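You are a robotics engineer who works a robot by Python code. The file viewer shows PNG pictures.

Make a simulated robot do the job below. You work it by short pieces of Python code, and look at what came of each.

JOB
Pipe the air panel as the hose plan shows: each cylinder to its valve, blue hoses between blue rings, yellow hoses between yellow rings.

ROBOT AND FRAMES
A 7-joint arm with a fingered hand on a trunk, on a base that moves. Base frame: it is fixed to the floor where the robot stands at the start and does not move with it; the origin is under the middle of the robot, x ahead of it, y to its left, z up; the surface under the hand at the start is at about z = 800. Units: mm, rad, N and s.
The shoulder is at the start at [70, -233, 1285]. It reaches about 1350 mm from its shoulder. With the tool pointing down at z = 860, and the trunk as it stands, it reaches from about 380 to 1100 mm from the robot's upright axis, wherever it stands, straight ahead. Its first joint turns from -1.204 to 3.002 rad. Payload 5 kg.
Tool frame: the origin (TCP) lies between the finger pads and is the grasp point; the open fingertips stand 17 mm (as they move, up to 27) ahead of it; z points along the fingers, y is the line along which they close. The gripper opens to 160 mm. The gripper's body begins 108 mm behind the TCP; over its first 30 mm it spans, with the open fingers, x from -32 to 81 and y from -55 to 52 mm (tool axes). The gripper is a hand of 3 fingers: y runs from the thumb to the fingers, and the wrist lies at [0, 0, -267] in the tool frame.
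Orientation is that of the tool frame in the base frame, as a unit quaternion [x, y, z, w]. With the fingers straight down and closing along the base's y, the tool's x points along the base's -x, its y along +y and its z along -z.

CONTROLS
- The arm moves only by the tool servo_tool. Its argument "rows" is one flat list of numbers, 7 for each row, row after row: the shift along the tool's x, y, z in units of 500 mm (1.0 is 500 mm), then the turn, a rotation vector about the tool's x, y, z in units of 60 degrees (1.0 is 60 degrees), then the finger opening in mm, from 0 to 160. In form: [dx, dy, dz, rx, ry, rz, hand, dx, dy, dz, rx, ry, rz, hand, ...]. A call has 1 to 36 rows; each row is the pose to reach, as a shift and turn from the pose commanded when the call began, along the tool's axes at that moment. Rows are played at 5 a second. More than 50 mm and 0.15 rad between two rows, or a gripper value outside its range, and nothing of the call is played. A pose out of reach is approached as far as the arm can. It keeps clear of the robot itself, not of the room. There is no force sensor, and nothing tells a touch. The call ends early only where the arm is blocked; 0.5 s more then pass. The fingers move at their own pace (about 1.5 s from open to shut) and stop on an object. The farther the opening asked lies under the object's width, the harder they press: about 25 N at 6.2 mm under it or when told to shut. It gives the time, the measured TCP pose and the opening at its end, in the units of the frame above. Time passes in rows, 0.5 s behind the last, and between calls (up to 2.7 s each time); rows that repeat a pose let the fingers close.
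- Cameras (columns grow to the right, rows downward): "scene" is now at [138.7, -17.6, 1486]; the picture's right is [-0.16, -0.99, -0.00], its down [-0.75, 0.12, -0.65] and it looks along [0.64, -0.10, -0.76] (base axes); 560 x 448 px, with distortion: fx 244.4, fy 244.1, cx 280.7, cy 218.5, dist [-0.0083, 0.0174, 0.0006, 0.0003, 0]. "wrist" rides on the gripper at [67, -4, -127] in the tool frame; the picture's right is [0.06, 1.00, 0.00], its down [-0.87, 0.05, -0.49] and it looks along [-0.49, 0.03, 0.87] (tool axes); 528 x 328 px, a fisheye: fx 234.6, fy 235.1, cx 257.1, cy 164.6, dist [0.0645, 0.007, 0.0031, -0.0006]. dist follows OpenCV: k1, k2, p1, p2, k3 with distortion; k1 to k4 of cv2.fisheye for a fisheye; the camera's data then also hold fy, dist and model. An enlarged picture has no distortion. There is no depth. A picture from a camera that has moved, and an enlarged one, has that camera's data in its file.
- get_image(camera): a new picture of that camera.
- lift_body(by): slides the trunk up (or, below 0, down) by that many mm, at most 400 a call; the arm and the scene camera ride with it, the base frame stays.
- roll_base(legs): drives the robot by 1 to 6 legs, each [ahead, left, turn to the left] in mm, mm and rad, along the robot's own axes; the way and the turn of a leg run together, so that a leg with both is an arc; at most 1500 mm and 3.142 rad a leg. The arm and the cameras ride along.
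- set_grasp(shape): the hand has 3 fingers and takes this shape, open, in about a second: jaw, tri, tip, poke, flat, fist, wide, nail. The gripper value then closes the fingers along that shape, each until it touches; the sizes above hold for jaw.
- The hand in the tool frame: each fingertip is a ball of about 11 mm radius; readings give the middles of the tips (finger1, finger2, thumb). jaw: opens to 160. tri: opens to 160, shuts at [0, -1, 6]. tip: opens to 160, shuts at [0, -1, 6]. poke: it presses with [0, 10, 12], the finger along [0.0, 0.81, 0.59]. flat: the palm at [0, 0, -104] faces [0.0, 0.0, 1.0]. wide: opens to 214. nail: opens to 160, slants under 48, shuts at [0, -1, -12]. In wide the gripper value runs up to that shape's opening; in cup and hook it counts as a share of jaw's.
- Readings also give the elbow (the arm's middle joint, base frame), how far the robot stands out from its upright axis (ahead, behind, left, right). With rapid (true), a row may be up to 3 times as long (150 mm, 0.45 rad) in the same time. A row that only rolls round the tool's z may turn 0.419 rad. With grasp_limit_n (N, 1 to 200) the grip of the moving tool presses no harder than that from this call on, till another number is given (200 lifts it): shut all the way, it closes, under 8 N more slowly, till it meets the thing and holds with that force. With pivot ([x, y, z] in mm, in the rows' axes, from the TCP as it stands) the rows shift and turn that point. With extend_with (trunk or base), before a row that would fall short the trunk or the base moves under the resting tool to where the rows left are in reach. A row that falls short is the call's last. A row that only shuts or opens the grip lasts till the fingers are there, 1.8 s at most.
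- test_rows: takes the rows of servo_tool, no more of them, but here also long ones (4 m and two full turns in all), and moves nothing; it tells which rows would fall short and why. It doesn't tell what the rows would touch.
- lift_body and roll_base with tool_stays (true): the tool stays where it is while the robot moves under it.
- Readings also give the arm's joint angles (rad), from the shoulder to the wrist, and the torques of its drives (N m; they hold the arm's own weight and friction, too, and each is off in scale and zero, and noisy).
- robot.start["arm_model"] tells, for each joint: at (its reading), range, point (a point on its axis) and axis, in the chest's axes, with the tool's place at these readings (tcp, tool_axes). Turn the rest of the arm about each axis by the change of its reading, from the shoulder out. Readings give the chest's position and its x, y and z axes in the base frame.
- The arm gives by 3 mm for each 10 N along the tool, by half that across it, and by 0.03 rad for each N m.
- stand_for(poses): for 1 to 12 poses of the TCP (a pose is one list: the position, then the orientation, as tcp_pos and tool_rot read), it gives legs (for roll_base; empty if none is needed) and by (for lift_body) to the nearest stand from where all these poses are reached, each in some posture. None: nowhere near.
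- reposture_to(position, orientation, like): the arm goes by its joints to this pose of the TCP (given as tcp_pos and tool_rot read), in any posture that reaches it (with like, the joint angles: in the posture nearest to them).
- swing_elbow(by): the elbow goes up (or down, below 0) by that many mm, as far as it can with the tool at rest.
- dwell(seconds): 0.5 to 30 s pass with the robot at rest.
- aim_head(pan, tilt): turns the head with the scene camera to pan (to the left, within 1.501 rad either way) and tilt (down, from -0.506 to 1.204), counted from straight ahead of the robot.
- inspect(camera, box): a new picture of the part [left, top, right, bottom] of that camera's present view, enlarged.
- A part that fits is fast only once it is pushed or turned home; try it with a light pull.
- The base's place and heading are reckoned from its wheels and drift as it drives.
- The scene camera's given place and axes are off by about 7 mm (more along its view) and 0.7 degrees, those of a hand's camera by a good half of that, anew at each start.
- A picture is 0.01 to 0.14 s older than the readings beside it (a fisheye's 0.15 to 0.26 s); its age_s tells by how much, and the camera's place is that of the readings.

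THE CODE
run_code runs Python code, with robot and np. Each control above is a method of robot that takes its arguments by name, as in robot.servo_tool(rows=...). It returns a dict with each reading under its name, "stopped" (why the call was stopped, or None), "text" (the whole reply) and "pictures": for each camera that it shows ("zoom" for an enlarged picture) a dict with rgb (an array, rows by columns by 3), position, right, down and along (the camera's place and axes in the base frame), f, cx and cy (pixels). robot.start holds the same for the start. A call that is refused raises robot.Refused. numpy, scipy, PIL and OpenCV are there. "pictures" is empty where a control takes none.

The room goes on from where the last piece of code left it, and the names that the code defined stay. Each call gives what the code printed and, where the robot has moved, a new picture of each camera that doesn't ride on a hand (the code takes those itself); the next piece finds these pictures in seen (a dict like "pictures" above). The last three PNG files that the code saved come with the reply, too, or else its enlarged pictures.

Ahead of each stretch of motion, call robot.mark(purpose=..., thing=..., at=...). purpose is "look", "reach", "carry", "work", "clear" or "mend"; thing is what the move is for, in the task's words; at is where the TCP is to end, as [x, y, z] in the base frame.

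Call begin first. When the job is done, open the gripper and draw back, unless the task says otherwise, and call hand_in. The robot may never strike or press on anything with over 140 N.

Request:
begin()

```text
The code runs in /workdir/runs/start0.
t: 0.0
tcp_pos: [687.9, -88.9, 1194.3]
tool_rot: [0.0, 1.0, 0.001, -0.001]
gripper_width: 159.9
shape: jaw
fingertips: [[15.3, 89.2, 7.5], [-14.5, 89.6, 7.2], [-0.1, -91.7, 5.2]]
joint angles: [2.182, 0.51, -1.819, 1.902, -1.461, 0.517, 1.354]
joint torques: [39.33, -10.88, 19.56, -10.55, -0.51, 0.29, -0.16]
elbow: [492.2, -473.9, 1568.6]
trunk travel left (down, up): [-675.0, 265.0]
robot x, y, heading: [-2.1, -0.1, 0.003]
stands out: [747.0, 280.0, 280.0, 565.0]
chest position: [5.0, -3.2, 1284.8]
chest axes: [[1.0, 0.0, -0.0044], [0.0, 1.0, 0.0031], [0.0044, -0.0031, 1.0]]
head pan, tilt: [-0.155, 0.857]
at 0 s; pictures: scene
```

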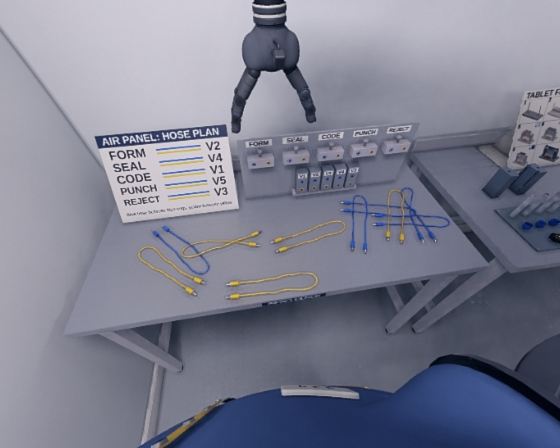

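```python
import numpy as np, cv2
from PIL import Image
print(robot.start.keys())
for k,v in robot.start.items():
    if k not in('pictures',): print(k, v)
p=robot.start['pictures']['scene']
print({k:v for k,v in p.items() if k!='rgb'})
r=robot.inspect(camera='scene', box=[85,115,245,235])
r=robot.inspect(camera='scene', box=[235,115,425,215])
print(r['text'])
print({k:v for k,v in r['pictures']['zoom'].items() if k!='rgb'})
r=robot.inspect(camera='scene', box=[125,190,305,320])
```

```text
dict_keys(['stopped', 'text', 't', 'tcp_pos', 'tool_rot', 'gripper_width', 'shape', 'fingertips', 'joint angles', 'joint torques', 'elbow', 'trunk travel left (down, up)', 'robot x, y, heading', 'stands out', 'chest position', 'chest axes', 'head pan, tilt', 'pictures', 'arm_model'])
stopped None
text t: 0.0
tcp_pos: [687.9, -88.9, 1194.3]
tool_rot: [0.0, 1.0, 0.001, -0.001]
gripper_width: 159.9
shape: jaw
fingertips: [[15.3, 89.2, 7.5], [-14.5, 89.6, 7.2], [-0.1, -91.7, 5.2]]
joint angles: [2.182, 0.51, -1.819, 1.902, -1.461, 0.517, 1.354]
joint torques: [39.33, -10.88, 19.56, -10.55, -0.51, 0.29, -0.16]
elbow: [492.2, -473.9, 1568.6]
trunk travel left (down, up): [-675.0, 265.0]
robot x, y, heading: [-2.1, -0.1, 0.003]
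stands out: [747.0, 280.0, 280.0, 565.0]
chest position: [5.0, -3.2, 1284.8]
chest axes: [[1.0, 0.0, -0.0044], [0.0, 1.0, 0.0031], [0.0044, -0.0031, 1.0]]
head pan, tilt: [-0.155, 0.857]
t 0.0
tcp_pos [687.9, -88.9, 1194.3]
tool_rot [0.0, 1.0, 0.001, -0.001]
gripper_width 159.9
shape jaw
fingertips [[15.3, 89.2, 7.5], [-14.5, 89.6, 7.2], [-0.1, -91.7, 5.2]]
joint angles [2.182, 0.51, -1.819, 1.902, -1.461, 0.517, 1.354]
joint torques [39.33, -10.88, 19.56, -10.55, -0.51, 0.29, -0.16]
elbow [492.2, -473.9, 1568.6]
trunk travel left (down, up) [-675.0, 265.0]
robot x, y, heading [-2.1, -0.1, 0.003]
stands out [747.0, 280.0, 280.0, 565.0]
chest position [5.0, -3.2, 1284.8]
chest axes [[1.0, 0.0, -0.0044], [0.0, 1.0, 0.0031], [0.0044, -0.0031, 1.0]]
head pan, tilt [-0.155, 0.857]
arm_model {'at': [2.18236, 0.50876, -1.81846, 1.90154, -1.46102, 0.51644, 1.35455], 'range': [[-1.15192, 2.96706], [-0.40143, 2.56563], [-2.56563, 2.56563], [0.03491, 2.51327], [-1.46608, 1.46608], [-2.00713, 2.00713], [-3.00197, 3.00197]], 'point': [[64.4, -141.2, 1.3], [64.4, -229.2, 1.6], [184.5, -311.0, 86.8], [484.6, -469.9, 288.4], [629.7, -70.2, 265.7], [675.8, -80.6, 184.2], [676.2, -80.9, 129.2]], 'axis': [[0.0, -1.0, 0.0031], [0.5777, -0.0026, -0.8162], [0.7129, -0.4855, 0.5061], [-0.4626, 0.2168, 0.8597], [0.8454, -0.1842, 0.5014], [0.2148, 0.9767, -0.0034], [0.0078, -0.0052, -1.0]], 'slides': [False, False, False, False, False, False, False], 'tcp': [677.9, -82.0, -82.6], 'tool_axes': [[-1.0, 0.0001, -0.0078], [0.0002, 1.0, -0.0052], [0.0078, -0.0052, -1.0]]}
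{'position': array([ 138.7,  -17.6, 1486. ]), 'right': array([-0.1552, -0.9879, -0.0024]), 'down': array([-0.7493,  0.1193, -0.6514]), 'along': array([ 0.6438, -0.0993, -0.7587]), 'f': 244.4, 'cx': 280.7, 'cy': 218.5, 'fy': 244.1, 'dist': array([-0.0083,  0.0174,  0.0006,  0.0003,  0.    ]), 'model': 'radial', 'age_s': 0.044}
2.95 times; it has an f, cx and cy of its own
{'position': array([ 138.7,  -17.6, 1486. ]), 'right': array([-0.1552, -0.9879, -0.0024]), 'down': array([-0.7493,  0.1193, -0.6514]), 'along': array([ 0.6438, -0.0993, -0.7587]), 'f': 719.9, 'cx': 134.8, 'cy': 380.8, 'age_s': 0.044}
at 0 s; pictures: 002_zoom.png, 003_zoom.png, 004_zoom.png
```

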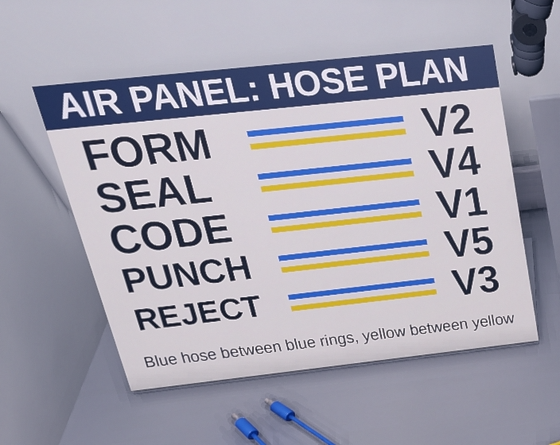

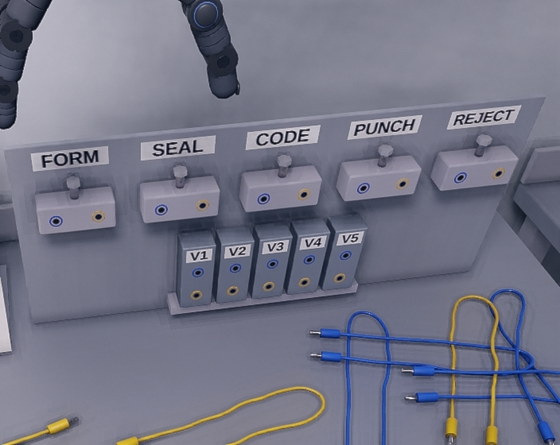

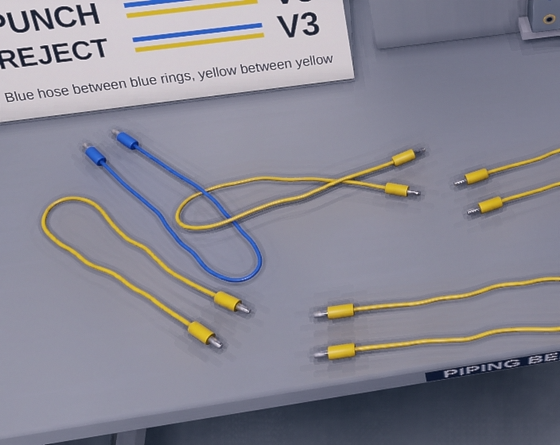

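```python
r=robot.inspect(camera='scene', box=[330,175,460,265])
r=robot.inspect(camera='scene', box=[280,140,375,205])
r=robot.get_image(camera='wrist')
print({k:v for k,v in r['pictures']['wrist'].items() if k!='rgb'})
Image.fromarray(r['pictures']['wrist']['rgb']).resize((1056,656)).save('w.png')
import os; print(os.listdir('.'))
```

```text
{'position': array([ 622.9,  -93.2, 1323.1]), 'right': array([-0.0617,  0.9981,  0.0014]), 'down': array([0.8688, 0.053 , 0.4923]), 'along': array([ 0.4913,  0.0315, -0.8705]), 'f': 234.6, 'cx': 257.1, 'cy': 164.6, 'fy': 235.1, 'dist': array([ 0.0645,  0.007 ,  0.0031, -0.0006]), 'model': 'fisheye', 'age_s': 0.245}
['now.json', '.link', '.new', '.mark', 'w.png', '.shown', 'printed.txt', 'pics']
at 0 s; pictures: w.png
```

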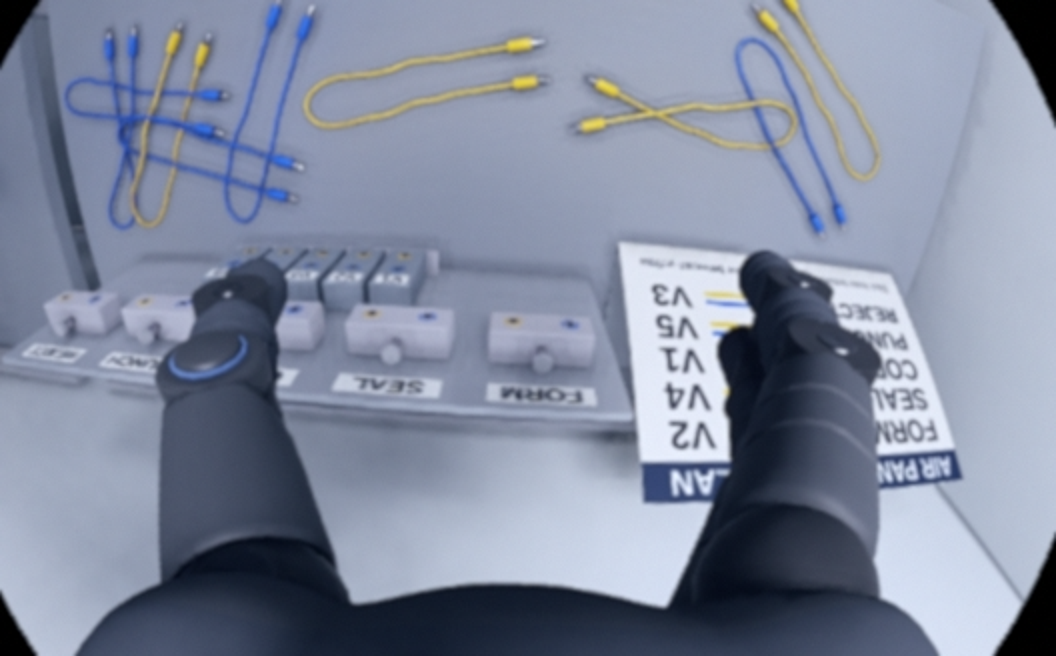

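```python
print(os.listdir('pics'))
def zoom(cam,box,name=None,scale=1):
    r=robot.inspect(camera=cam, box=[int(b) for b in box])
    p=r['pictures']['zoom']
    if name:
        im=Image.fromarray(p['rgb'])
        if scale!=1: im=im.resize((int(im.width*scale),int(im.height*scale)),Image.BICUBIC)
        im.save(name)
    return p
zA=zoom('scene',[330,175,460,265],'a.png',2)
zB=zoom('scene',[280,140,375,205],'b.png',2)
zC=zoom('scene',[215,210,355,315],'c.png',2)
print(zA['rgb'].shape,zB['rgb'].shape)
```

```text
['001_scene.png', '007_wrist.png', '004_zoom.png', '000_scene.png', '003_zoom.json', '005_zoom.png', '007_wrist.json', '002_zoom.json', '000_wrist.json', '000_scene.json', '000_wrist.png', '006_zoom.json', '006_zoom.png', '004_zoom.json', '003_zoom.png', '002_zoom.png', '005_zoom.json', '001_scene.json']
(445, 560, 3) (445, 560, 3)
at 0 s; pictures: a.png, b.png, c.png
```

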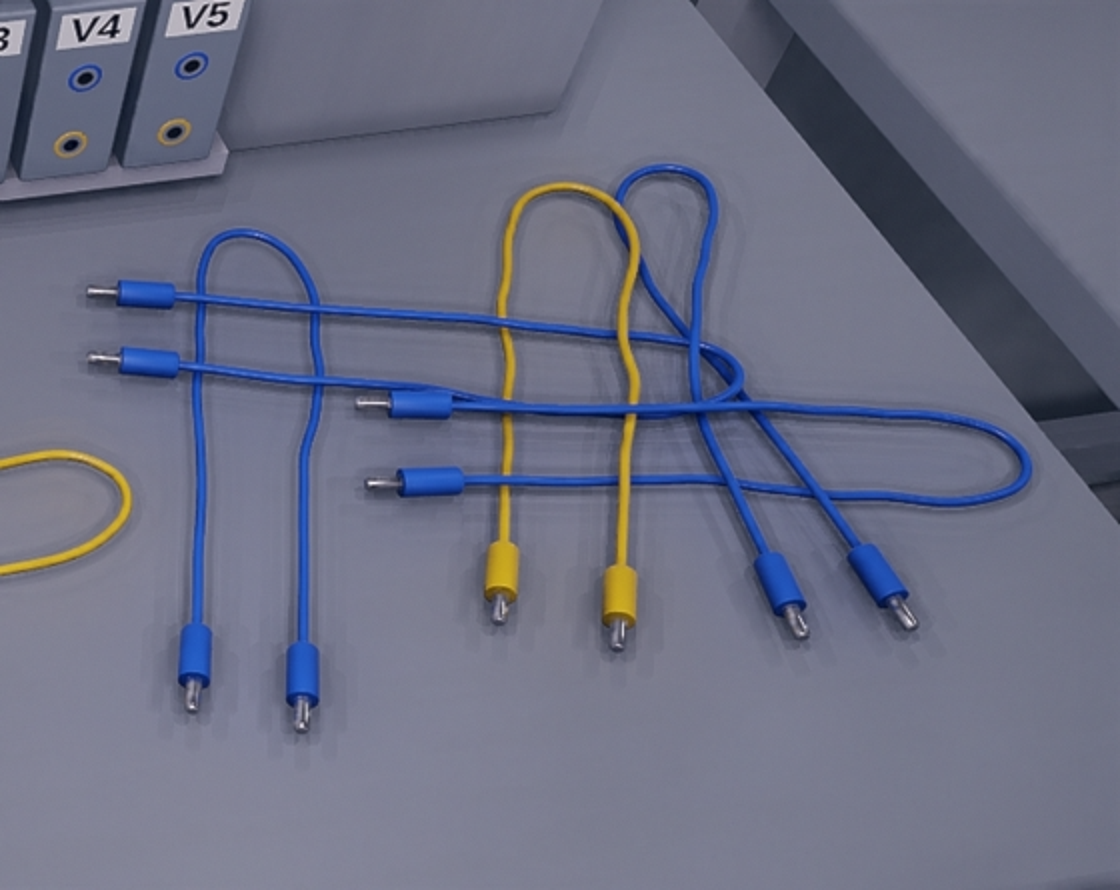

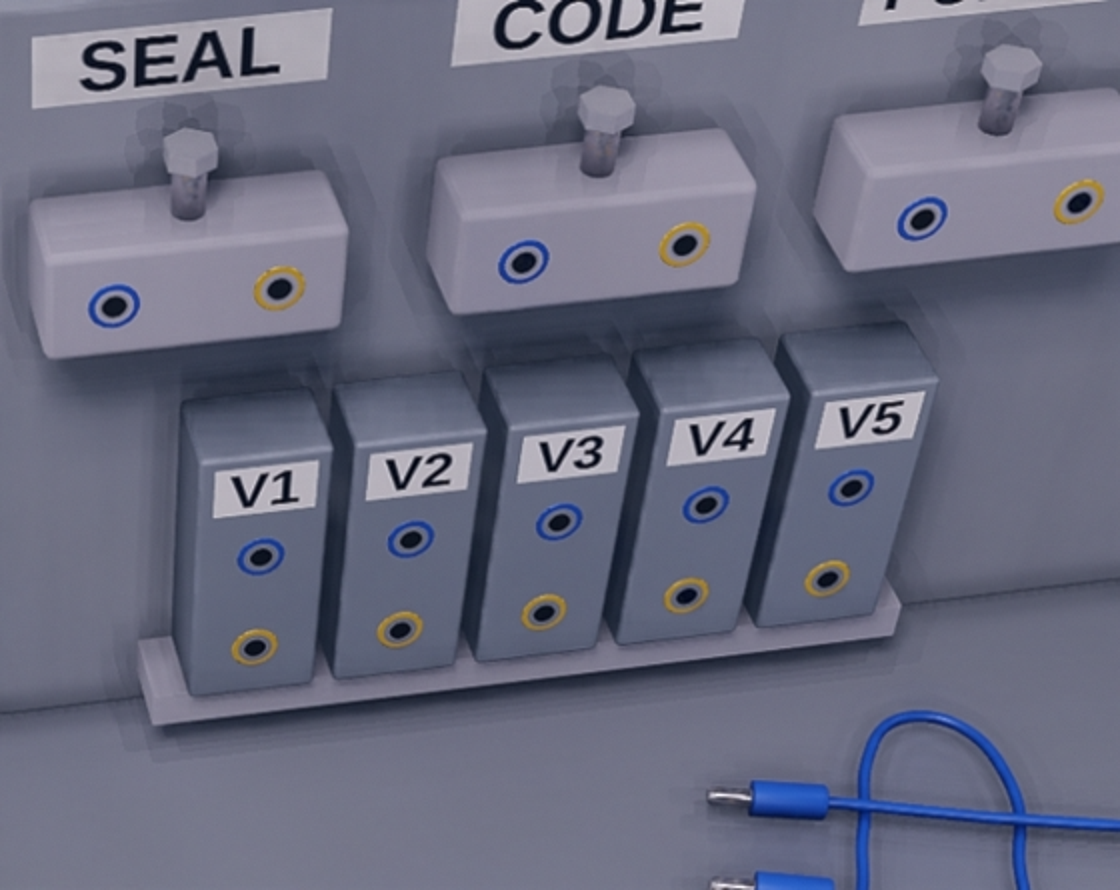

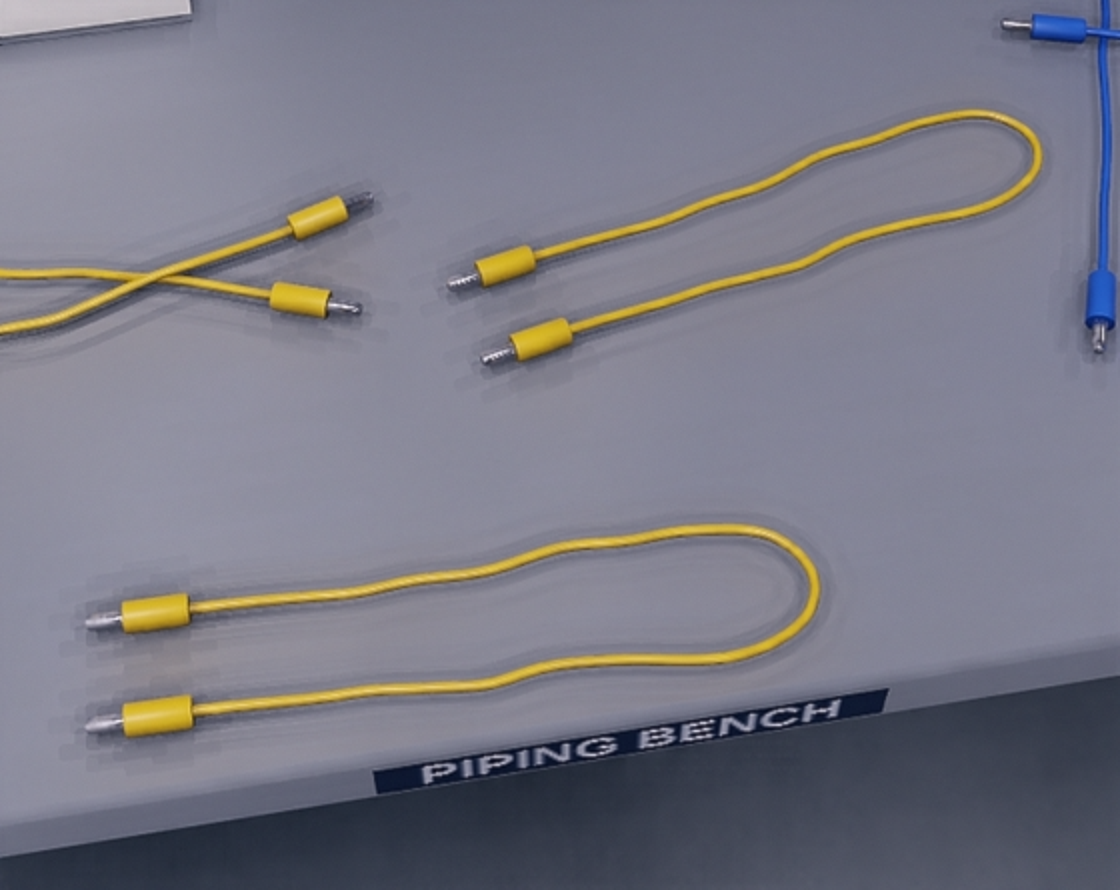

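```python
import time, json
from scipy.spatial.transform import Rotation as Rot, Slerp
from scipy.optimize import least_squares
np.set_printoptions(precision=2, suppress=True, linewidth=160)
def camR(p):
    M=np.array([p['right'],p['down'],p['along']],float).T
    u,s,vt=np.linalg.svd(M); return u@vt
def norm_ray(p,u,v):
    fx=p['f']; fy=p.get('fy',fx)
    K=np.array([[fx,0,p['cx']],[0,fy,p['cy']],[0,0,1.]])
    pt=np.array([[[u,v]]],float)
    m=p.get('model')
    if m=='fisheye': x,y=cv2.fisheye.undistortPoints(pt,K,np.array(p['dist'],float))[0,0]
    elif m=='radial': x,y=cv2.undistortPoints(pt,K,np.array(p['dist'],float))[0,0]
    else: x,y=(u-p['cx'])/fx,(v-p['cy'])/fy
    d=np.array([x,y,1.]); return d/np.linalg.norm(d)
def ray(p,u,v): return np.array(p['position'],float), camR(p)@norm_ray(p,u,v)
def proj(p,X):
    X=np.atleast_2d(X).astype(float)
    c=(X-np.array(p['position']))@camR(p)
    fx=p['f']; fy=p.get('fy',fx)
    K=np.array([[fx,0,p['cx']],[0,fy,p['cy']],[0,0,1.]])
    m=p.get('model')
    if m=='fisheye': o=cv2.fisheye.projectPoints(c[None],np.zeros(3),np.zeros(3),K,np.array(p['dist'],float))[0].reshape(-1,2)
    elif m=='radial': o=cv2.projectPoints(c,np.zeros(3),np.zeros(3),K,np.array(p['dist'],float))[0].reshape(-1,2)
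    else: o=np.c_[c[:,0]/c[:,2]*fx+p['cx'],c[:,1]/c[:,2]*fy+p['cy']]
    return o if len(o)>1 else o[0]
def onz(p,u,v,z):
    o,d=ray(p,u,v); return o+d*(z-o[2])/d[2]
def tri(rays):
    A=np.zeros((3,3));b=np.zeros(3)
    for o,d in rays:
        M=np.eye(3)-np.outer(d,d);A+=M;b+=M@o
    X=np.linalg.solve(A,b)
    return X,[float(np.linalg.norm(np.cross(X-o,d))) for o,d in rays]
S0=robot.start['pictures']['scene']; W0=r['pictures']['wrist']
w1=zoom('wrist',[10,100,170,200],'a.png',2)
w2=zoom('wrist',[160,110,320,210],'b.png',2)
w3=zoom('wrist',[20,0,200,120],'c.png',2)
print({k:v for k,v in w1.items() if k!='rgb'}, w1['rgb'].shape)
```

```text
{'position': array([ 622.9,  -93.2, 1323.1]), 'right': array([-0.06,  1.  ,  0.  ]), 'down': array([0.87, 0.05, 0.49]), 'along': array([ 0.49,  0.03, -0.87]), 'f': 455.1, 'cx': 703.5, 'cy': 306.4, 'age_s': 0.245} (528, 528, 3)
at 0 s; pictures: a.png, b.png, c.png
```

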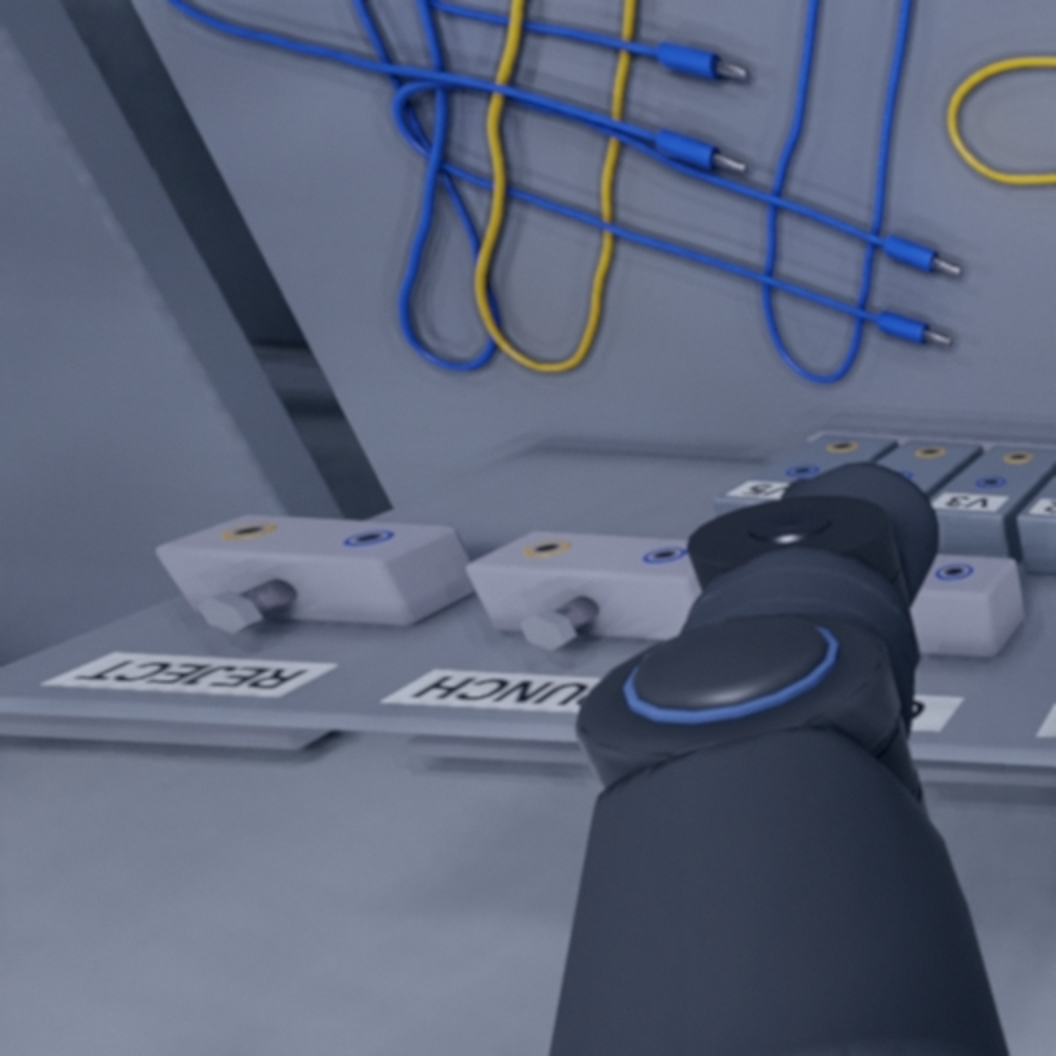

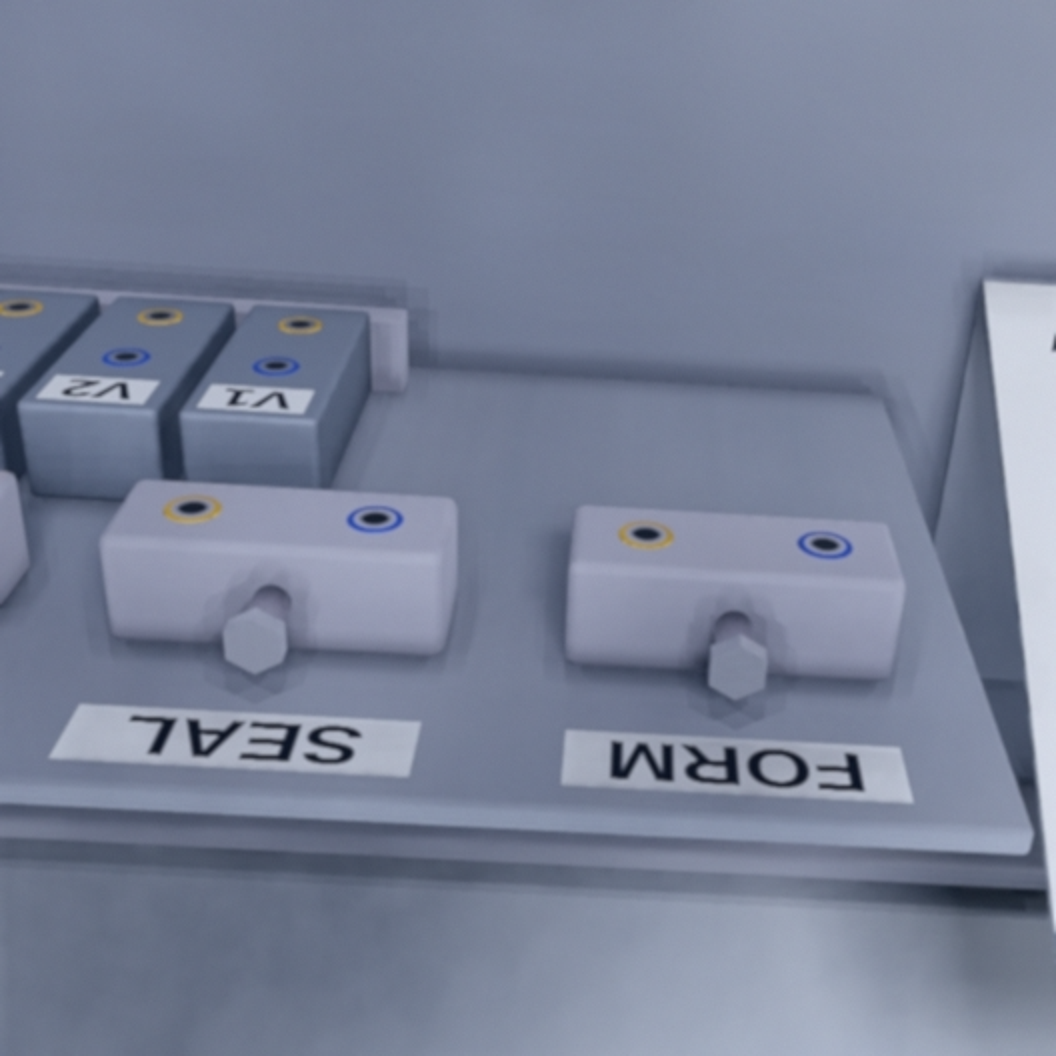

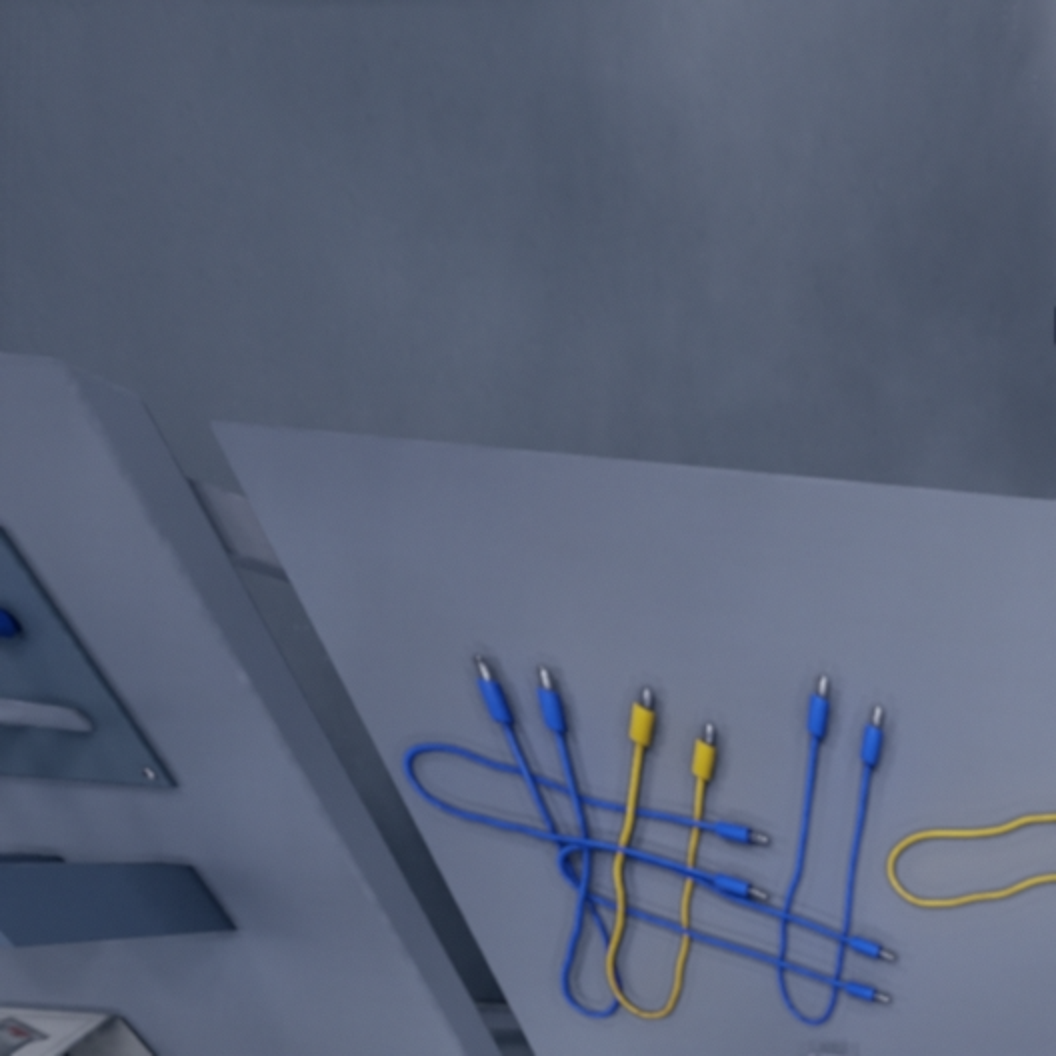

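```python
from scipy import ndimage as ndi
def colmask(rgb,col):
    a=rgb.astype(float); R,G,B=a[...,0],a[...,1],a[...,2]
    if col=='y': return ((R+G)/2-B)/(a.mean(-1)+20)
    return (B-(R+G)/2)/(a.mean(-1)+20)
def hole_center(rgb,u,v,rad):
    g=rgb.astype(float).mean(-1)
    for it in range(4):
        x0,x1,y0,y1=int(u-rad*1.5),int(u+rad*1.5)+1,int(v-rad*1.5),int(v+rad*1.5)+1
        x0=max(x0,0);y0=max(y0,0)
        s=g[y0:y1,x0:x1]; yy,xx=np.mgrid[y0:y0+s.shape[0],x0:x0+s.shape[1]]
        m=(xx-u)**2+(yy-v)**2<rad**2
        lo=np.percentile(s[m],3); hi=np.percentile(s[m],80)
        w=np.clip((hi-s)/(hi-lo)-0.35,0,0.4)*m
        lab,n=ndi.label(w>0)
        if n==0: return None
        k=1+np.argmax(ndi.sum(w,lab,range(1,n+1))); w=w*(lab==k)
        u,v=(w*xx).sum()/w.sum(),(w*yy).sum()/w.sum()
    return np.array([u,v])
zp=zoom('scene',[235,115,425,215])
raw={'FORMb':(56,220),'FORMy':(99,216),'SEALb':(161,209),'SEALy':(202,205),'CODEb':(263,198),'CODEy':(304,194),'PUNCHb':(363,188),'PUNCHy':(402,183),'REJECTb':(460,177),'REJECTy':(499,173),
'V1b':(198,272),'V1y':(196,294),'V2b':(235,268),'V2y':(232,290),'V3b':(272,263),'V3y':(268,286),'V4b':(309,259),'V4y':(305,282),'V5b':(345,255),'V5y':(340,277)}
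sc_rays={}
for k,(u,v) in raw.items():
    o,d=ray(zp,u,v); c=proj(S0,o+d*800)
    z=zoom('scene',[c[0]-45,c[1]-36,c[0]+45,c[1]+36])
    g=proj(z,o+d*800); h=hole_center(z['rgb'],g[0],g[1],7)
    sc_rays[k]=ray(z,*h); 
    print(k,z['f'],g,h)
wr={'FORMb':(w2,825,545),'FORMy':(w2,646,535),'SEALb':(w2,375,518),'SEALy':(w2,192,508),'V1b':(w2,275,366),'V1y':(w2,300,324),'V2b':(w2,126,356),'V2y':(w2,160,316),
'V3y':(w1,1017,457),'V3b':(w1,990,482),'V4y':(w1,930,452),'V5y':(w1,842,446),'V5b':(w1,802,470),'CODEy':(w1,954,571),'PUNCHb':(w1,664,554),'PUNCHy':(w1,547,548),'REJECTb':(w1,368,538),'REJECTy':(w1,249,531)}
wr_rays={k:ray(p,(u-.5)/2,(v-.5)/2) for k,(p,u,v) in wr.items()}
for k in wr_rays:
    print(k,*tri([sc_rays[k],wr_rays[k]]))
Image.fromarray(z['rgb']).save('a.png')
```

```text
FORMb 1507.1 [286.03 223.07] [285.43 225.95]
FORMy 1507.1 [283.35 226.89] [281.68 228.55]
SEALb 1505.3 [283.58 224.67] [283.55 226.58]
SEALy 1507.1 [282.88 228.67] [283.57 229.86]
CODEb 1507.1 [280.98 226.11] [281.91 228.17]
CODEy 1505.3 [280.49 224.1 ] [279.66 225.32]
PUNCHb 1507.1 [280.53 223.98] [280.83 224.35]
PUNCHy 1507.1 [282.18 225.71] [282.79 227.74]
REJECTb 1507.1 [280.3  225.75] [280.83 227.26]
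REJECTy 1507.1 [282.25 223.47] [280.96 224.74]
V1b 1507.1 [280.91 226.73] [280.23 228.24]
V1y 1508.7 [282.76 223.39] [283.18 226.56]
V2b 1507.1 [284.17 224.35] [284.5  225.15]
V2y 1508.7 [284.2  227.21] [285.32 229.59]
V3b 1508.7 [281.43 226.33] [282.03 228.74]
V3y 1507.1 [285.45 225.14] [286.39 226.71]
V4b 1507.1 [284.99 224.21] [284.98 225.82]
V4y 1508.7 [282.59 223.14] [280.84 224.34]
V5b 1507.1 [280.05 228.04] [280.86 229.1 ]
V5y 1508.7 [281.94 224.77] [280.81 227.59]
FORMb [804.62 -33.57 990.26] [2.271839988634302, 2.271839988634388]
FORMy [802.55 -80.72 993.01] [1.5812351690204167, 1.5812351690203421]
SEALb [ 799.34 -150.26  996.87] [0.2504152894302636, 0.2504152894303955]
SEALy [ 799.1  -196.69  997.3 ] [0.7571947286670039, 0.7571947286669376]
V1b [ 802.7  -198.72  894.85] [0.7990179105697555, 0.7990179105697774]
V1y [ 803.4  -199.21  855.93] [1.0607959631337849, 1.0607959631337587]
V2b [ 801.97 -245.32  895.7 ] [1.7309559216443637, 1.7309559216444093]
V2y [ 803.41 -246.32  856.29] [1.7884229189164933, 1.7884229189166772]
V3y [ 802.86 -293.44  857.2 ] [2.2073797899386953, 2.2073797899384022]
V3b [ 802.22 -292.69  895.47] [2.2938943007107206, 2.2938943007107535]
V4y [ 803.49 -340.9   856.41] [3.110054452578111, 3.11005445257808]
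V5y [ 803.3  -388.07  856.46] [3.8851009874636304, 3.8851009874634768]
V5b [ 802.41 -386.96  895.21] [3.9766372263896397, 3.9766372263897987]
CODEy [ 808.86 -297.7   983.59] [23.781764459002122, 23.781764459002204]
PUNCHb [ 801.1  -384.97  995.03] [4.520242864404512, 4.52024286440449]
PUNCHy [ 802.65 -433.35  993.55] [5.251048885801333, 5.251048885801498]
REJECTb [ 803.89 -505.82  992.38] [6.056677024768706, 6.056677024768551]
REJECTy [ 804.64 -554.17  991.56] [6.736491000620464, 6.736491000620665]
at 0 s; pictures: a.png
```

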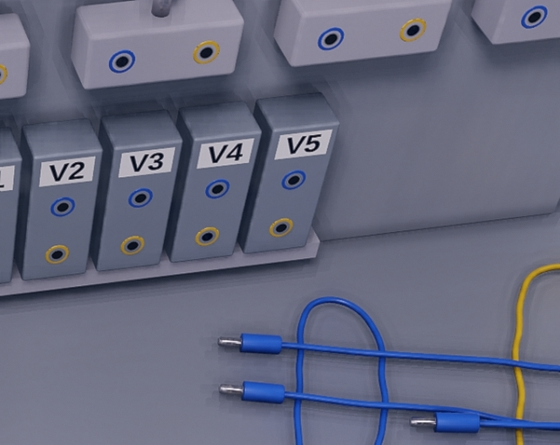

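```python
wr_rays['CODEb']=wr_rays.pop('CODEy')
# rough plug pixels in full scene picture (body centres)
zL=zoom('scene',[125,190,305,320])
rough={'B1a':(zL,96,156),'B1b':(zL,127,141),'Y1a':(zL,227,302),'Y1b':(zL,202,334),'Y2a':(zL,403,157),'Y2b':(zL,396,189),
'Y3a':(zL,476,177),'Y3b':(zL,490,205),'Y4a':(zL,340,311),'Y4b':(zL,341,351),
'B2a':(zA,73,147),'B2b':(zA,75,181),'B3a':(zA,98,327),'B3b':(zA,151,337),'B4a':(zA,210,202),'B4b':(zA,215,241),'Y5a':(zA,251,285),'Y5b':(zA,310,297),'B5a':(zA,390,291),'B5b':(zA,438,287)}
def plug_blob(p,X,col,dia=14.):
    g=proj(p,X); dist=(X-p['position'])@camR(p)[:,2]; s=p['f']/dist
    m=colmask(p['rgb'],col)
    yy,xx=np.mgrid[:m.shape[0],:m.shape[1]]
    near=(xx-g[0])**2+(yy-g[1])**2<(24*s)**2
    bg=np.median(m[near]); hi=np.percentile(m[near],95)
    mk=(m>(bg+hi)/2)&near
    mk=ndi.binary_fill_holes(ndi.binary_closing(mk,iterations=1))
    k=max(3,int(dia*s*0.55))|1
    op=cv2.morphologyEx(mk.astype(np.uint8),cv2.MORPH_OPEN,cv2.getStructuringElement(cv2.MORPH_ELLIPSE,(k,k)))
    lab,n=ndi.label(op)
    if n==0: return None
    cs=np.array(ndi.center_of_mass(op,lab,range(1,n+1)))[:,::-1]
    i=np.argmin(np.linalg.norm(cs-g,axis=1))
    return cs[i],lab==i+1
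pl_sc={};pl_wr={};tiles=[]
for k,(p,u,v) in rough.items():
    X=onz(p,u,v,807); c=proj(S0,X); col=k[0].lower()
    z=zoom('scene',[c[0]-45,c[1]-36,c[0]+45,c[1]+36])
    cc,mk=plug_blob(z,X,col); pl_sc[k]=ray(z,*cc)
    t=z['rgb'][int(cc[1])-60:int(cc[1])+60,int(cc[0])-60:int(cc[0])+60].copy(); tiles.append(t)
    c=proj(W0,X)
    s=''
    if 15<c[1]<310 and 15<c[0]<510:
        h=min(30,c[1]); z=zoom('wrist',[c[0]-h,c[1]-h,c[0]+h,c[1]+h])
        rr=plug_blob(z,X,col)
        if rr: pl_wr[k]=ray(z,*rr[0]); s=tri([pl_sc[k],pl_wr[k]])
    print(k,X,s)
Image.fromarray(np.vstack([np.hstack(tiles[i*5:i*5+5]) for i in range(4)])).resize((1200,960),Image.BICUBIC).save('a.png')
```

```text
B1a [715.   334.12 807.  ] (array([723.82, 339.46, 794.9 ]), [1.1676706969250783, 1.167670696925418])
B1b [731.7  302.93 807.  ] (array([740.43, 306.35, 795.61]), [1.2849594249777176, 1.2849594249779788])
Y1a [510.99 177.83 807.  ] 
Y1b [481.37 199.02 807.  ] 
Y2a [659.58  -5.65 807.  ] (array([660.18,  -5.47, 804.87]), [0.18588698106964774, 0.18588698106971618])
Y2b [617.56   5.56 807.  ] (array([619.93,   5.61, 803.3 ]), [0.12135677440075547, 0.1213567744007924])
Y3a [619.69 -82.21 807.  ] (array([621.68, -82.56, 806.27]), [1.1033260880992934, 1.1033260880993152])
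Y3b [581.32 -91.51 807.  ] (array([583.17, -91.3 , 805.52]), [1.5418668194294387, 1.5418668194294374])
Y4a [484.46  70.03 807.  ] 
Y4b [444.28  70.42 807.  ] 
B2a [ 755.48 -372.91  807.  ] (array([ 748.67, -366.4 ,  812.43]), [3.5866595845278693, 3.5866595845277676])
B2b [ 715.43 -360.98  807.  ] (array([ 709.92, -354.86,  811.37]), [3.587498411215573, 3.5874984112155466])
B3a [ 564.78 -327.69  807.  ] 
B3b [ 549.44 -364.83  807.  ] 
B4a [ 673.8  -467.06  807.  ] (array([ 668.42, -462.16,  812.72]), [3.9149972577457435, 3.9149972577458207])
B4b [ 632.26 -453.33  807.  ] (array([ 628.34, -447.04,  809.25]), [5.26024771247044, 5.260247712470319])
Y5a [ 584.57 -462.84  807.  ] (array([ 581.62, -454.65,  809.31]), [5.980414324835435, 5.9804143248354364])
Y5b [ 565.99 -503.88  807.  ] (array([ 562.96, -494.99,  808.5 ]), [6.343687321059203, 6.343687321059379])
B5a [ 561.54 -569.65  807.  ] (array([ 557.15, -557.9 ,  809.98]), [6.600127105125162, 6.600127105125202])
B5b [ 559.21 -609.61  807.  ] (array([ 553.98, -596.95,  810.86]), [6.849844099489974, 6.849844099489913])
at 0 s; pictures: a.png
```

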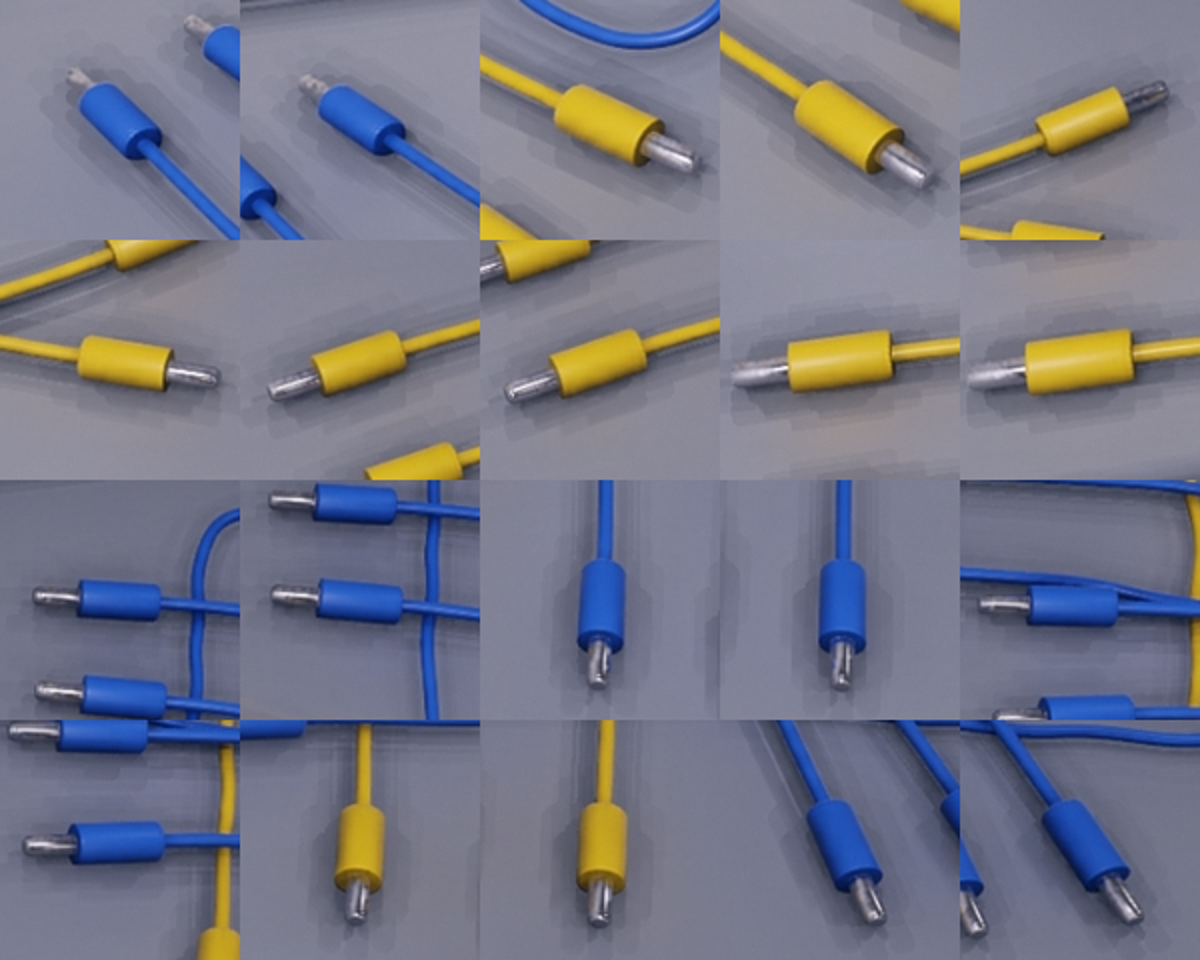

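```python
CYL=['FORM','SEAL','CODE','PUNCH','REJECT']
def port_pos(k,P):
    x0,y0,yaw,zc,zb,zy,pv,pc,dr,dxc=P
    if k[0]=='V':
        s=(2-(int(k[1])-1))*pv; z=zb if k[2]=='b' else zy; d=0
    else:
        s=(2-CYL.index(k[:-1]))*pc+(dr if k[-1]=='b' else -dr); z=zc; d=dxc
    return np.array([x0-np.sin(yaw)*s+d,y0+np.cos(yaw)*s,z])
def corr(o,d,c): return o+c[:3], Rot.from_rotvec(c[3:]).apply(d)
def angres(o,d,X):
    v=X-o; v=v/np.linalg.norm(v); return np.cross(v,d)
keys=list(pl_wr)
def f(x):
    cs,cw,P,zp=x[:6],x[6:12],x[12:22],x[22]; XY=x[23:].reshape(-1,2)
    r=[cs[:3]/5,cs[3:]/0.008,cw[:3]/2.5,cw[3:]/0.006]
    for k in sc_rays: r.append(angres(*corr(*sc_rays[k],cs),port_pos(k,P))/0.0003)
    for k in wr_rays: r.append(angres(*corr(*wr_rays[k],cw),port_pos(k,P))/0.001)
    for k,xy in zip(keys,XY):
        X=np.r_[xy,zp]
        r.append(angres(*corr(*pl_sc[k],cs),X)/0.0006); r.append(angres(*corr(*pl_wr[k],cw),X)/0.001)
    return np.concatenate(r)
x0=np.r_[np.zeros(12),802,-293,0,994,895,856,47,118,23.5,0,807,np.concatenate([tri([pl_sc[k],pl_wr[k]])[0][:2] for k in keys])]
s=least_squares(f,x0,x_scale='jac')
np.set_printoptions(precision=4)
print(s.cost, len(s.fun)); print(s.x[:6],s.x[6:12],s.x[12:23],sep='\n')
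cov=np.linalg.inv(s.jac.T@s.jac); print(np.sqrt(np.diag(cov))[:23])
np.set_printoptions(precision=2)
CS=s.x[:6];CW0=s.x[6:12];PP=s.x[12:22];ZP=s.x[22]
def fixs(p):
    q=dict(p); q['position']=np.array(p['position'])+CS[:3]
    Rm=Rot.from_rotvec(CS[3:]).as_matrix()@camR(p); q['right'],q['down'],q['along']=Rm.T; return q
# top-down map
def ortho(p,x0,x1,y0,y1,z,res):
    xs=np.arange(x1,x0,-res); ys=np.arange(y1,y0,-res)
    Y,X=np.meshgrid(ys,xs); uv=proj(p,np.c_[X.ravel(),Y.ravel(),np.full(X.size,z)]).reshape(X.shape+(2,)).astype(np.float32)
    im=cv2.remap(p['rgb'],uv[...,0],uv[...,1],cv2.INTER_CUBIC)
    ok=(uv[...,0]>1)&(uv[...,1]>1)&(uv[...,0]<p['rgb'].shape[1]-2)&(uv[...,1]<p['rgb'].shape[0]-2)
    return im,ok
def topmap(x0=370,x1=880,y0=-850,y1=480,res=0.9,z=None):
    z=ZP-3 if z is None else z
    S=robot.get_image(camera='scene')['pictures']['scene']
    out,_=ortho(fixs(S),x0,x1,y0,y1,z,res)
    for u in range(60,500,100):
        for v in range(130,340,80):
            im,ok=ortho(fixs(zoom('scene',[u,v,min(560,u+125),v+100])),x0,x1,y0,y1,z,res); out[ok]=im[ok]
    for x in range(int(np.ceil(x0/100)*100),int(x1),100):
        cv2.putText(out,str(x),(2,int((x1-x)/res)),0,0.45,(255,0,0),1); cv2.line(out,(0,int((x1-x)/res)),(12,int((x1-x)/res)),(255,0,0))
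    for y in range(int(np.ceil(y0/100)*100),int(y1),100):
        cv2.putText(out,str(y),(int((y1-y)/res),out.shape[0]-12),0,0.45,(255,0,0),1); cv2.line(out,(int((y1-y)/res),out.shape[0]-10),(int((y1-y)/res),out.shape[0]),(255,0,0))
    return out
Image.fromarray(topmap()).save('a.png')
```

```text
18.282888425228986 210
[ -3.4118  -1.284  -10.4918   0.0101  -0.0043  -0.0064]
[ 0.8529  0.3211  2.623  -0.      0.0018  0.0023]
[ 811.6273 -299.4109   -0.0029  976.5946  875.389   836.8339   48.5847  121.4199   24.2833    0.1575  795.4326]
[4.8171 2.9852 3.0111 0.0012 0.0034 0.0044 2.4775 2.2901 2.2922 0.0011 0.0035 0.0045 4.3378 3.5897 0.0046 4.8431 5.8317 6.2386 0.538  1.3381 0.2785 0.4697
 6.5815]
at 0 s; pictures: a.png
```

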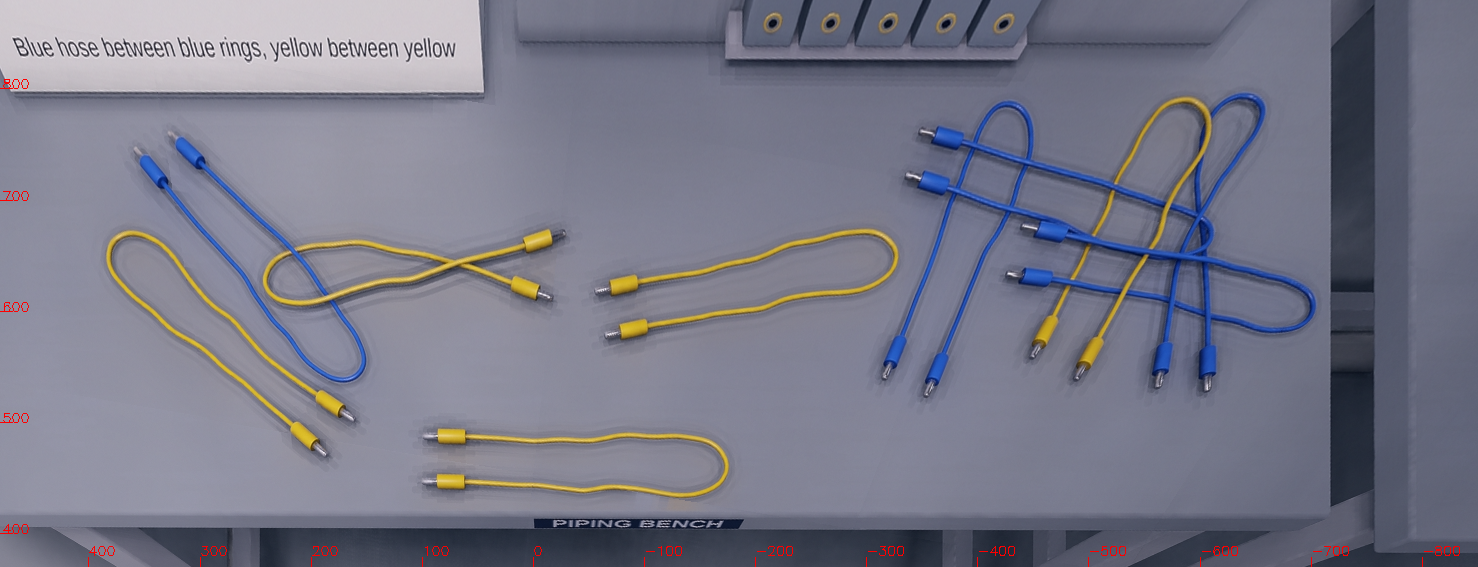

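```python
AM=robot.start['arm_model']
A_at=np.array(AM['at']);A_rng=np.array(AM['range']);A_pt=np.array(AM['point']);A_ax=np.array(AM['axis']);A_ax/=np.linalg.norm(A_ax,axis=1)[:,None]
def fk(q,chest=None):
    chest=chest or (np.array(robot.start['chest position']),np.array(robot.start['chest axes']).T)
    Rm=np.eye(3);t=np.zeros(3);pts=[];axs=[]
    for i in range(7):
        pts.append(Rm@A_pt[i]+t);axs.append(Rm@A_ax[i])
        Ri=Rot.from_rotvec(A_ax[i]*(q[i]-A_at[i])).as_matrix(); ti=A_pt[i]-Ri@A_pt[i]
        t=Rm@ti+t;Rm=Rm@Ri
    p=Rm@np.array(AM['tcp'])+t; Rt=Rm@np.array(AM['tool_axes']).T
    c,C=chest
    return C@p+c,C@Rt,np.array(pts)@C.T+c,np.array(axs)@C.T
print(fk(A_at))
def toolR(head,tilt,roll=0):
    # head: heading of the pin (deg), tilt: lean of the fingers towards the pin (deg)
    R0=np.array([[-1,0,0],[0,1,0],[0,0,-1.]])
    return (Rot.from_euler('z',head,degrees=True)*Rot.from_euler('x',roll,degrees=True)*Rot.from_euler('y',-tilt,degrees=True)).as_matrix()@R0
print(toolR(0,35))
CMD=[np.array([688.,-89,1194.3]),toolR(0,0)]
def rows_for(poses,cmd=None):
    p0,R0=cmd or CMD; rows=[]
    for p,Rm,g in poses:
        rows+=list(R0.T@(np.array(p)-p0)/500)+list(Rot.from_matrix(R0.T@Rm).as_rotvec()/(np.pi/3))+[float(g)]
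    return [float(x) for x in rows]
for nm,p,h in [('V3y',[790,-297,846],0),('FORMb',[790,-35,985],0),('REJy',[790,-561,985],0),('Y3',[622,-82,806],100),('Y5',[580,-460,806],155),('B5',[555,-600,806],178),('Y1',[510,180,806],-125),('B1',[725,340,806],40),('Y4',[445,70,806],90),('Y2',[660,-5,806],-75)]:
    n=8
    poses=[(CMD[0]+(np.array(p)-CMD[0])*(i/n),toolR(h*i/n,35*i/n),30) for i in range(1,n+1)]
    try: print(nm,robot.test_rows(rows=rows_for(poses))['text'])
    except Exception as e: print(nm,'ERR',e)
```

```text
(array([ 682.54,  -84.94, 1198.96]), array([[-1.,  0.,  0.],
       [ 0.,  1., -0.],
       [-0., -0., -1.]]), array([[  69.41, -144.4 , 1285.38],
       [  69.41, -232.4 , 1285.41],
       [ 189.88, -314.47, 1369.82],
       [ 490.87, -473.99, 1569.61],
       [ 635.87,  -74.22, 1547.51],
       [ 681.61,  -84.37, 1465.78],
       [ 681.77,  -84.5 , 1410.77]]), array([[ 0.  , -1.  ,  0.  ],
       [ 0.57, -0.  , -0.82],
       [ 0.72, -0.49,  0.5 ],
       [-0.46,  0.21,  0.86],
       [ 0.85, -0.19,  0.5 ],
       [ 0.21,  0.98, -0.  ],
       [ 0.  , -0.  , -1.  ]]))
[[-0.82  0.    0.57]
 [ 0.    1.    0.  ]
 [-0.57  0.   -0.82]]
V3y every row is in reach
fingertips at the last pose, as now bent (base frame): [[781.0, -206.0, 833.0], [805.0, -206.0, 851.0], [792.0, -388.0, 844.0]]
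FORMb every row is in reach
fingertips at the last pose, as now bent (base frame): [[781.0, 56.0, 973.0], [805.0, 56.0, 990.0], [792.0, -126.0, 983.0]]
REJy every row is in reach
fingertips at the last pose, as now bent (base frame): [[781.0, -470.0, 972.0], [805.0, -470.0, 990.0], [792.0, -652.0, 983.0]]
Y3 every row is in reach
fingertips at the last pose, as now bent (base frame): [[534.0, -105.0, 793.0], [530.0, -81.0, 811.0], [711.0, -63.0, 804.0]]
Y5 every row is in reach
fingertips at the last pose, as now bent (base frame): [[549.0, -544.0, 793.0], [526.0, -534.0, 811.0], [615.0, -375.0, 804.0]]
B5 every row is in reach
fingertips at the last pose, as now bent (base frame): [[559.0, -690.0, 793.0], [535.0, -689.0, 811.0], [554.0, -507.0, 804.0]]
Y1 would fall short: row 5, 6, 7, 8 (row 5: joint 5, 7 at its end (1 is at the shoulder); short by 48.0 mm and 0.209 rad; another posture of the arm reaches the last pose; with extend_with the robot looks for a place from which the rows are in reach)
fingertips at the last pose, as now bent (base frame): [[588.0, 136.0, 794.0], [574.0, 116.0, 811.0], [432.0, 231.0, 804.0]]
B1 every row is in reach
fingertips at the last pose, as now bent (base frame): [[660.0, 404.0, 794.0], [679.0, 420.0, 811.0], [786.0, 272.0, 804.0]]
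Y4 every row is in reach
fingertips at the last pose, as now bent (base frame): [[354.0, 62.0, 793.0], [354.0, 87.0, 811.0], [536.0, 74.0, 804.0]]
Y2 would fall short: row 8 (row 8: joint 5, 7 at its end (1 is at the shoulder); short by 24.0 mm and 0.087 rad; the last pose is in reach with the trunk moved by -200.0 mm; with extend_with the robot looks for a place from which the rows are in reach)
fingertips at the last pose, as now bent (base frame): [[744.0, 27.0, 794.0], [750.0, 3.0, 811.0], [571.0, -31.0, 804.0]]
at 0 s; pictures: scene
```

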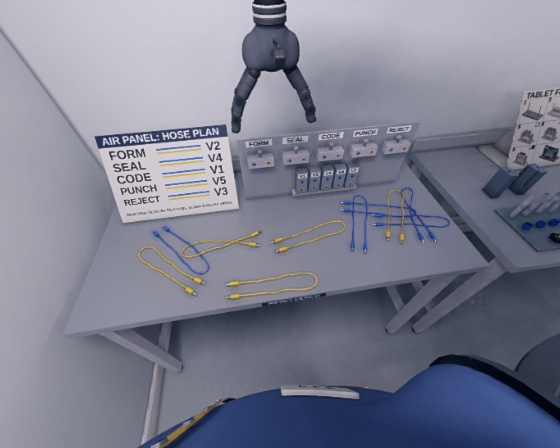

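```python
z=zoom('scene',[375,190,440,240],'a.png',2.4)
z=zoom('scene',[175,225,265,280],'b.png',2)
z=zoom('wrist',[45,30,125,110],'c.png',2)
```

```text
at 0 s; pictures: a.png, b.png, c.png
```

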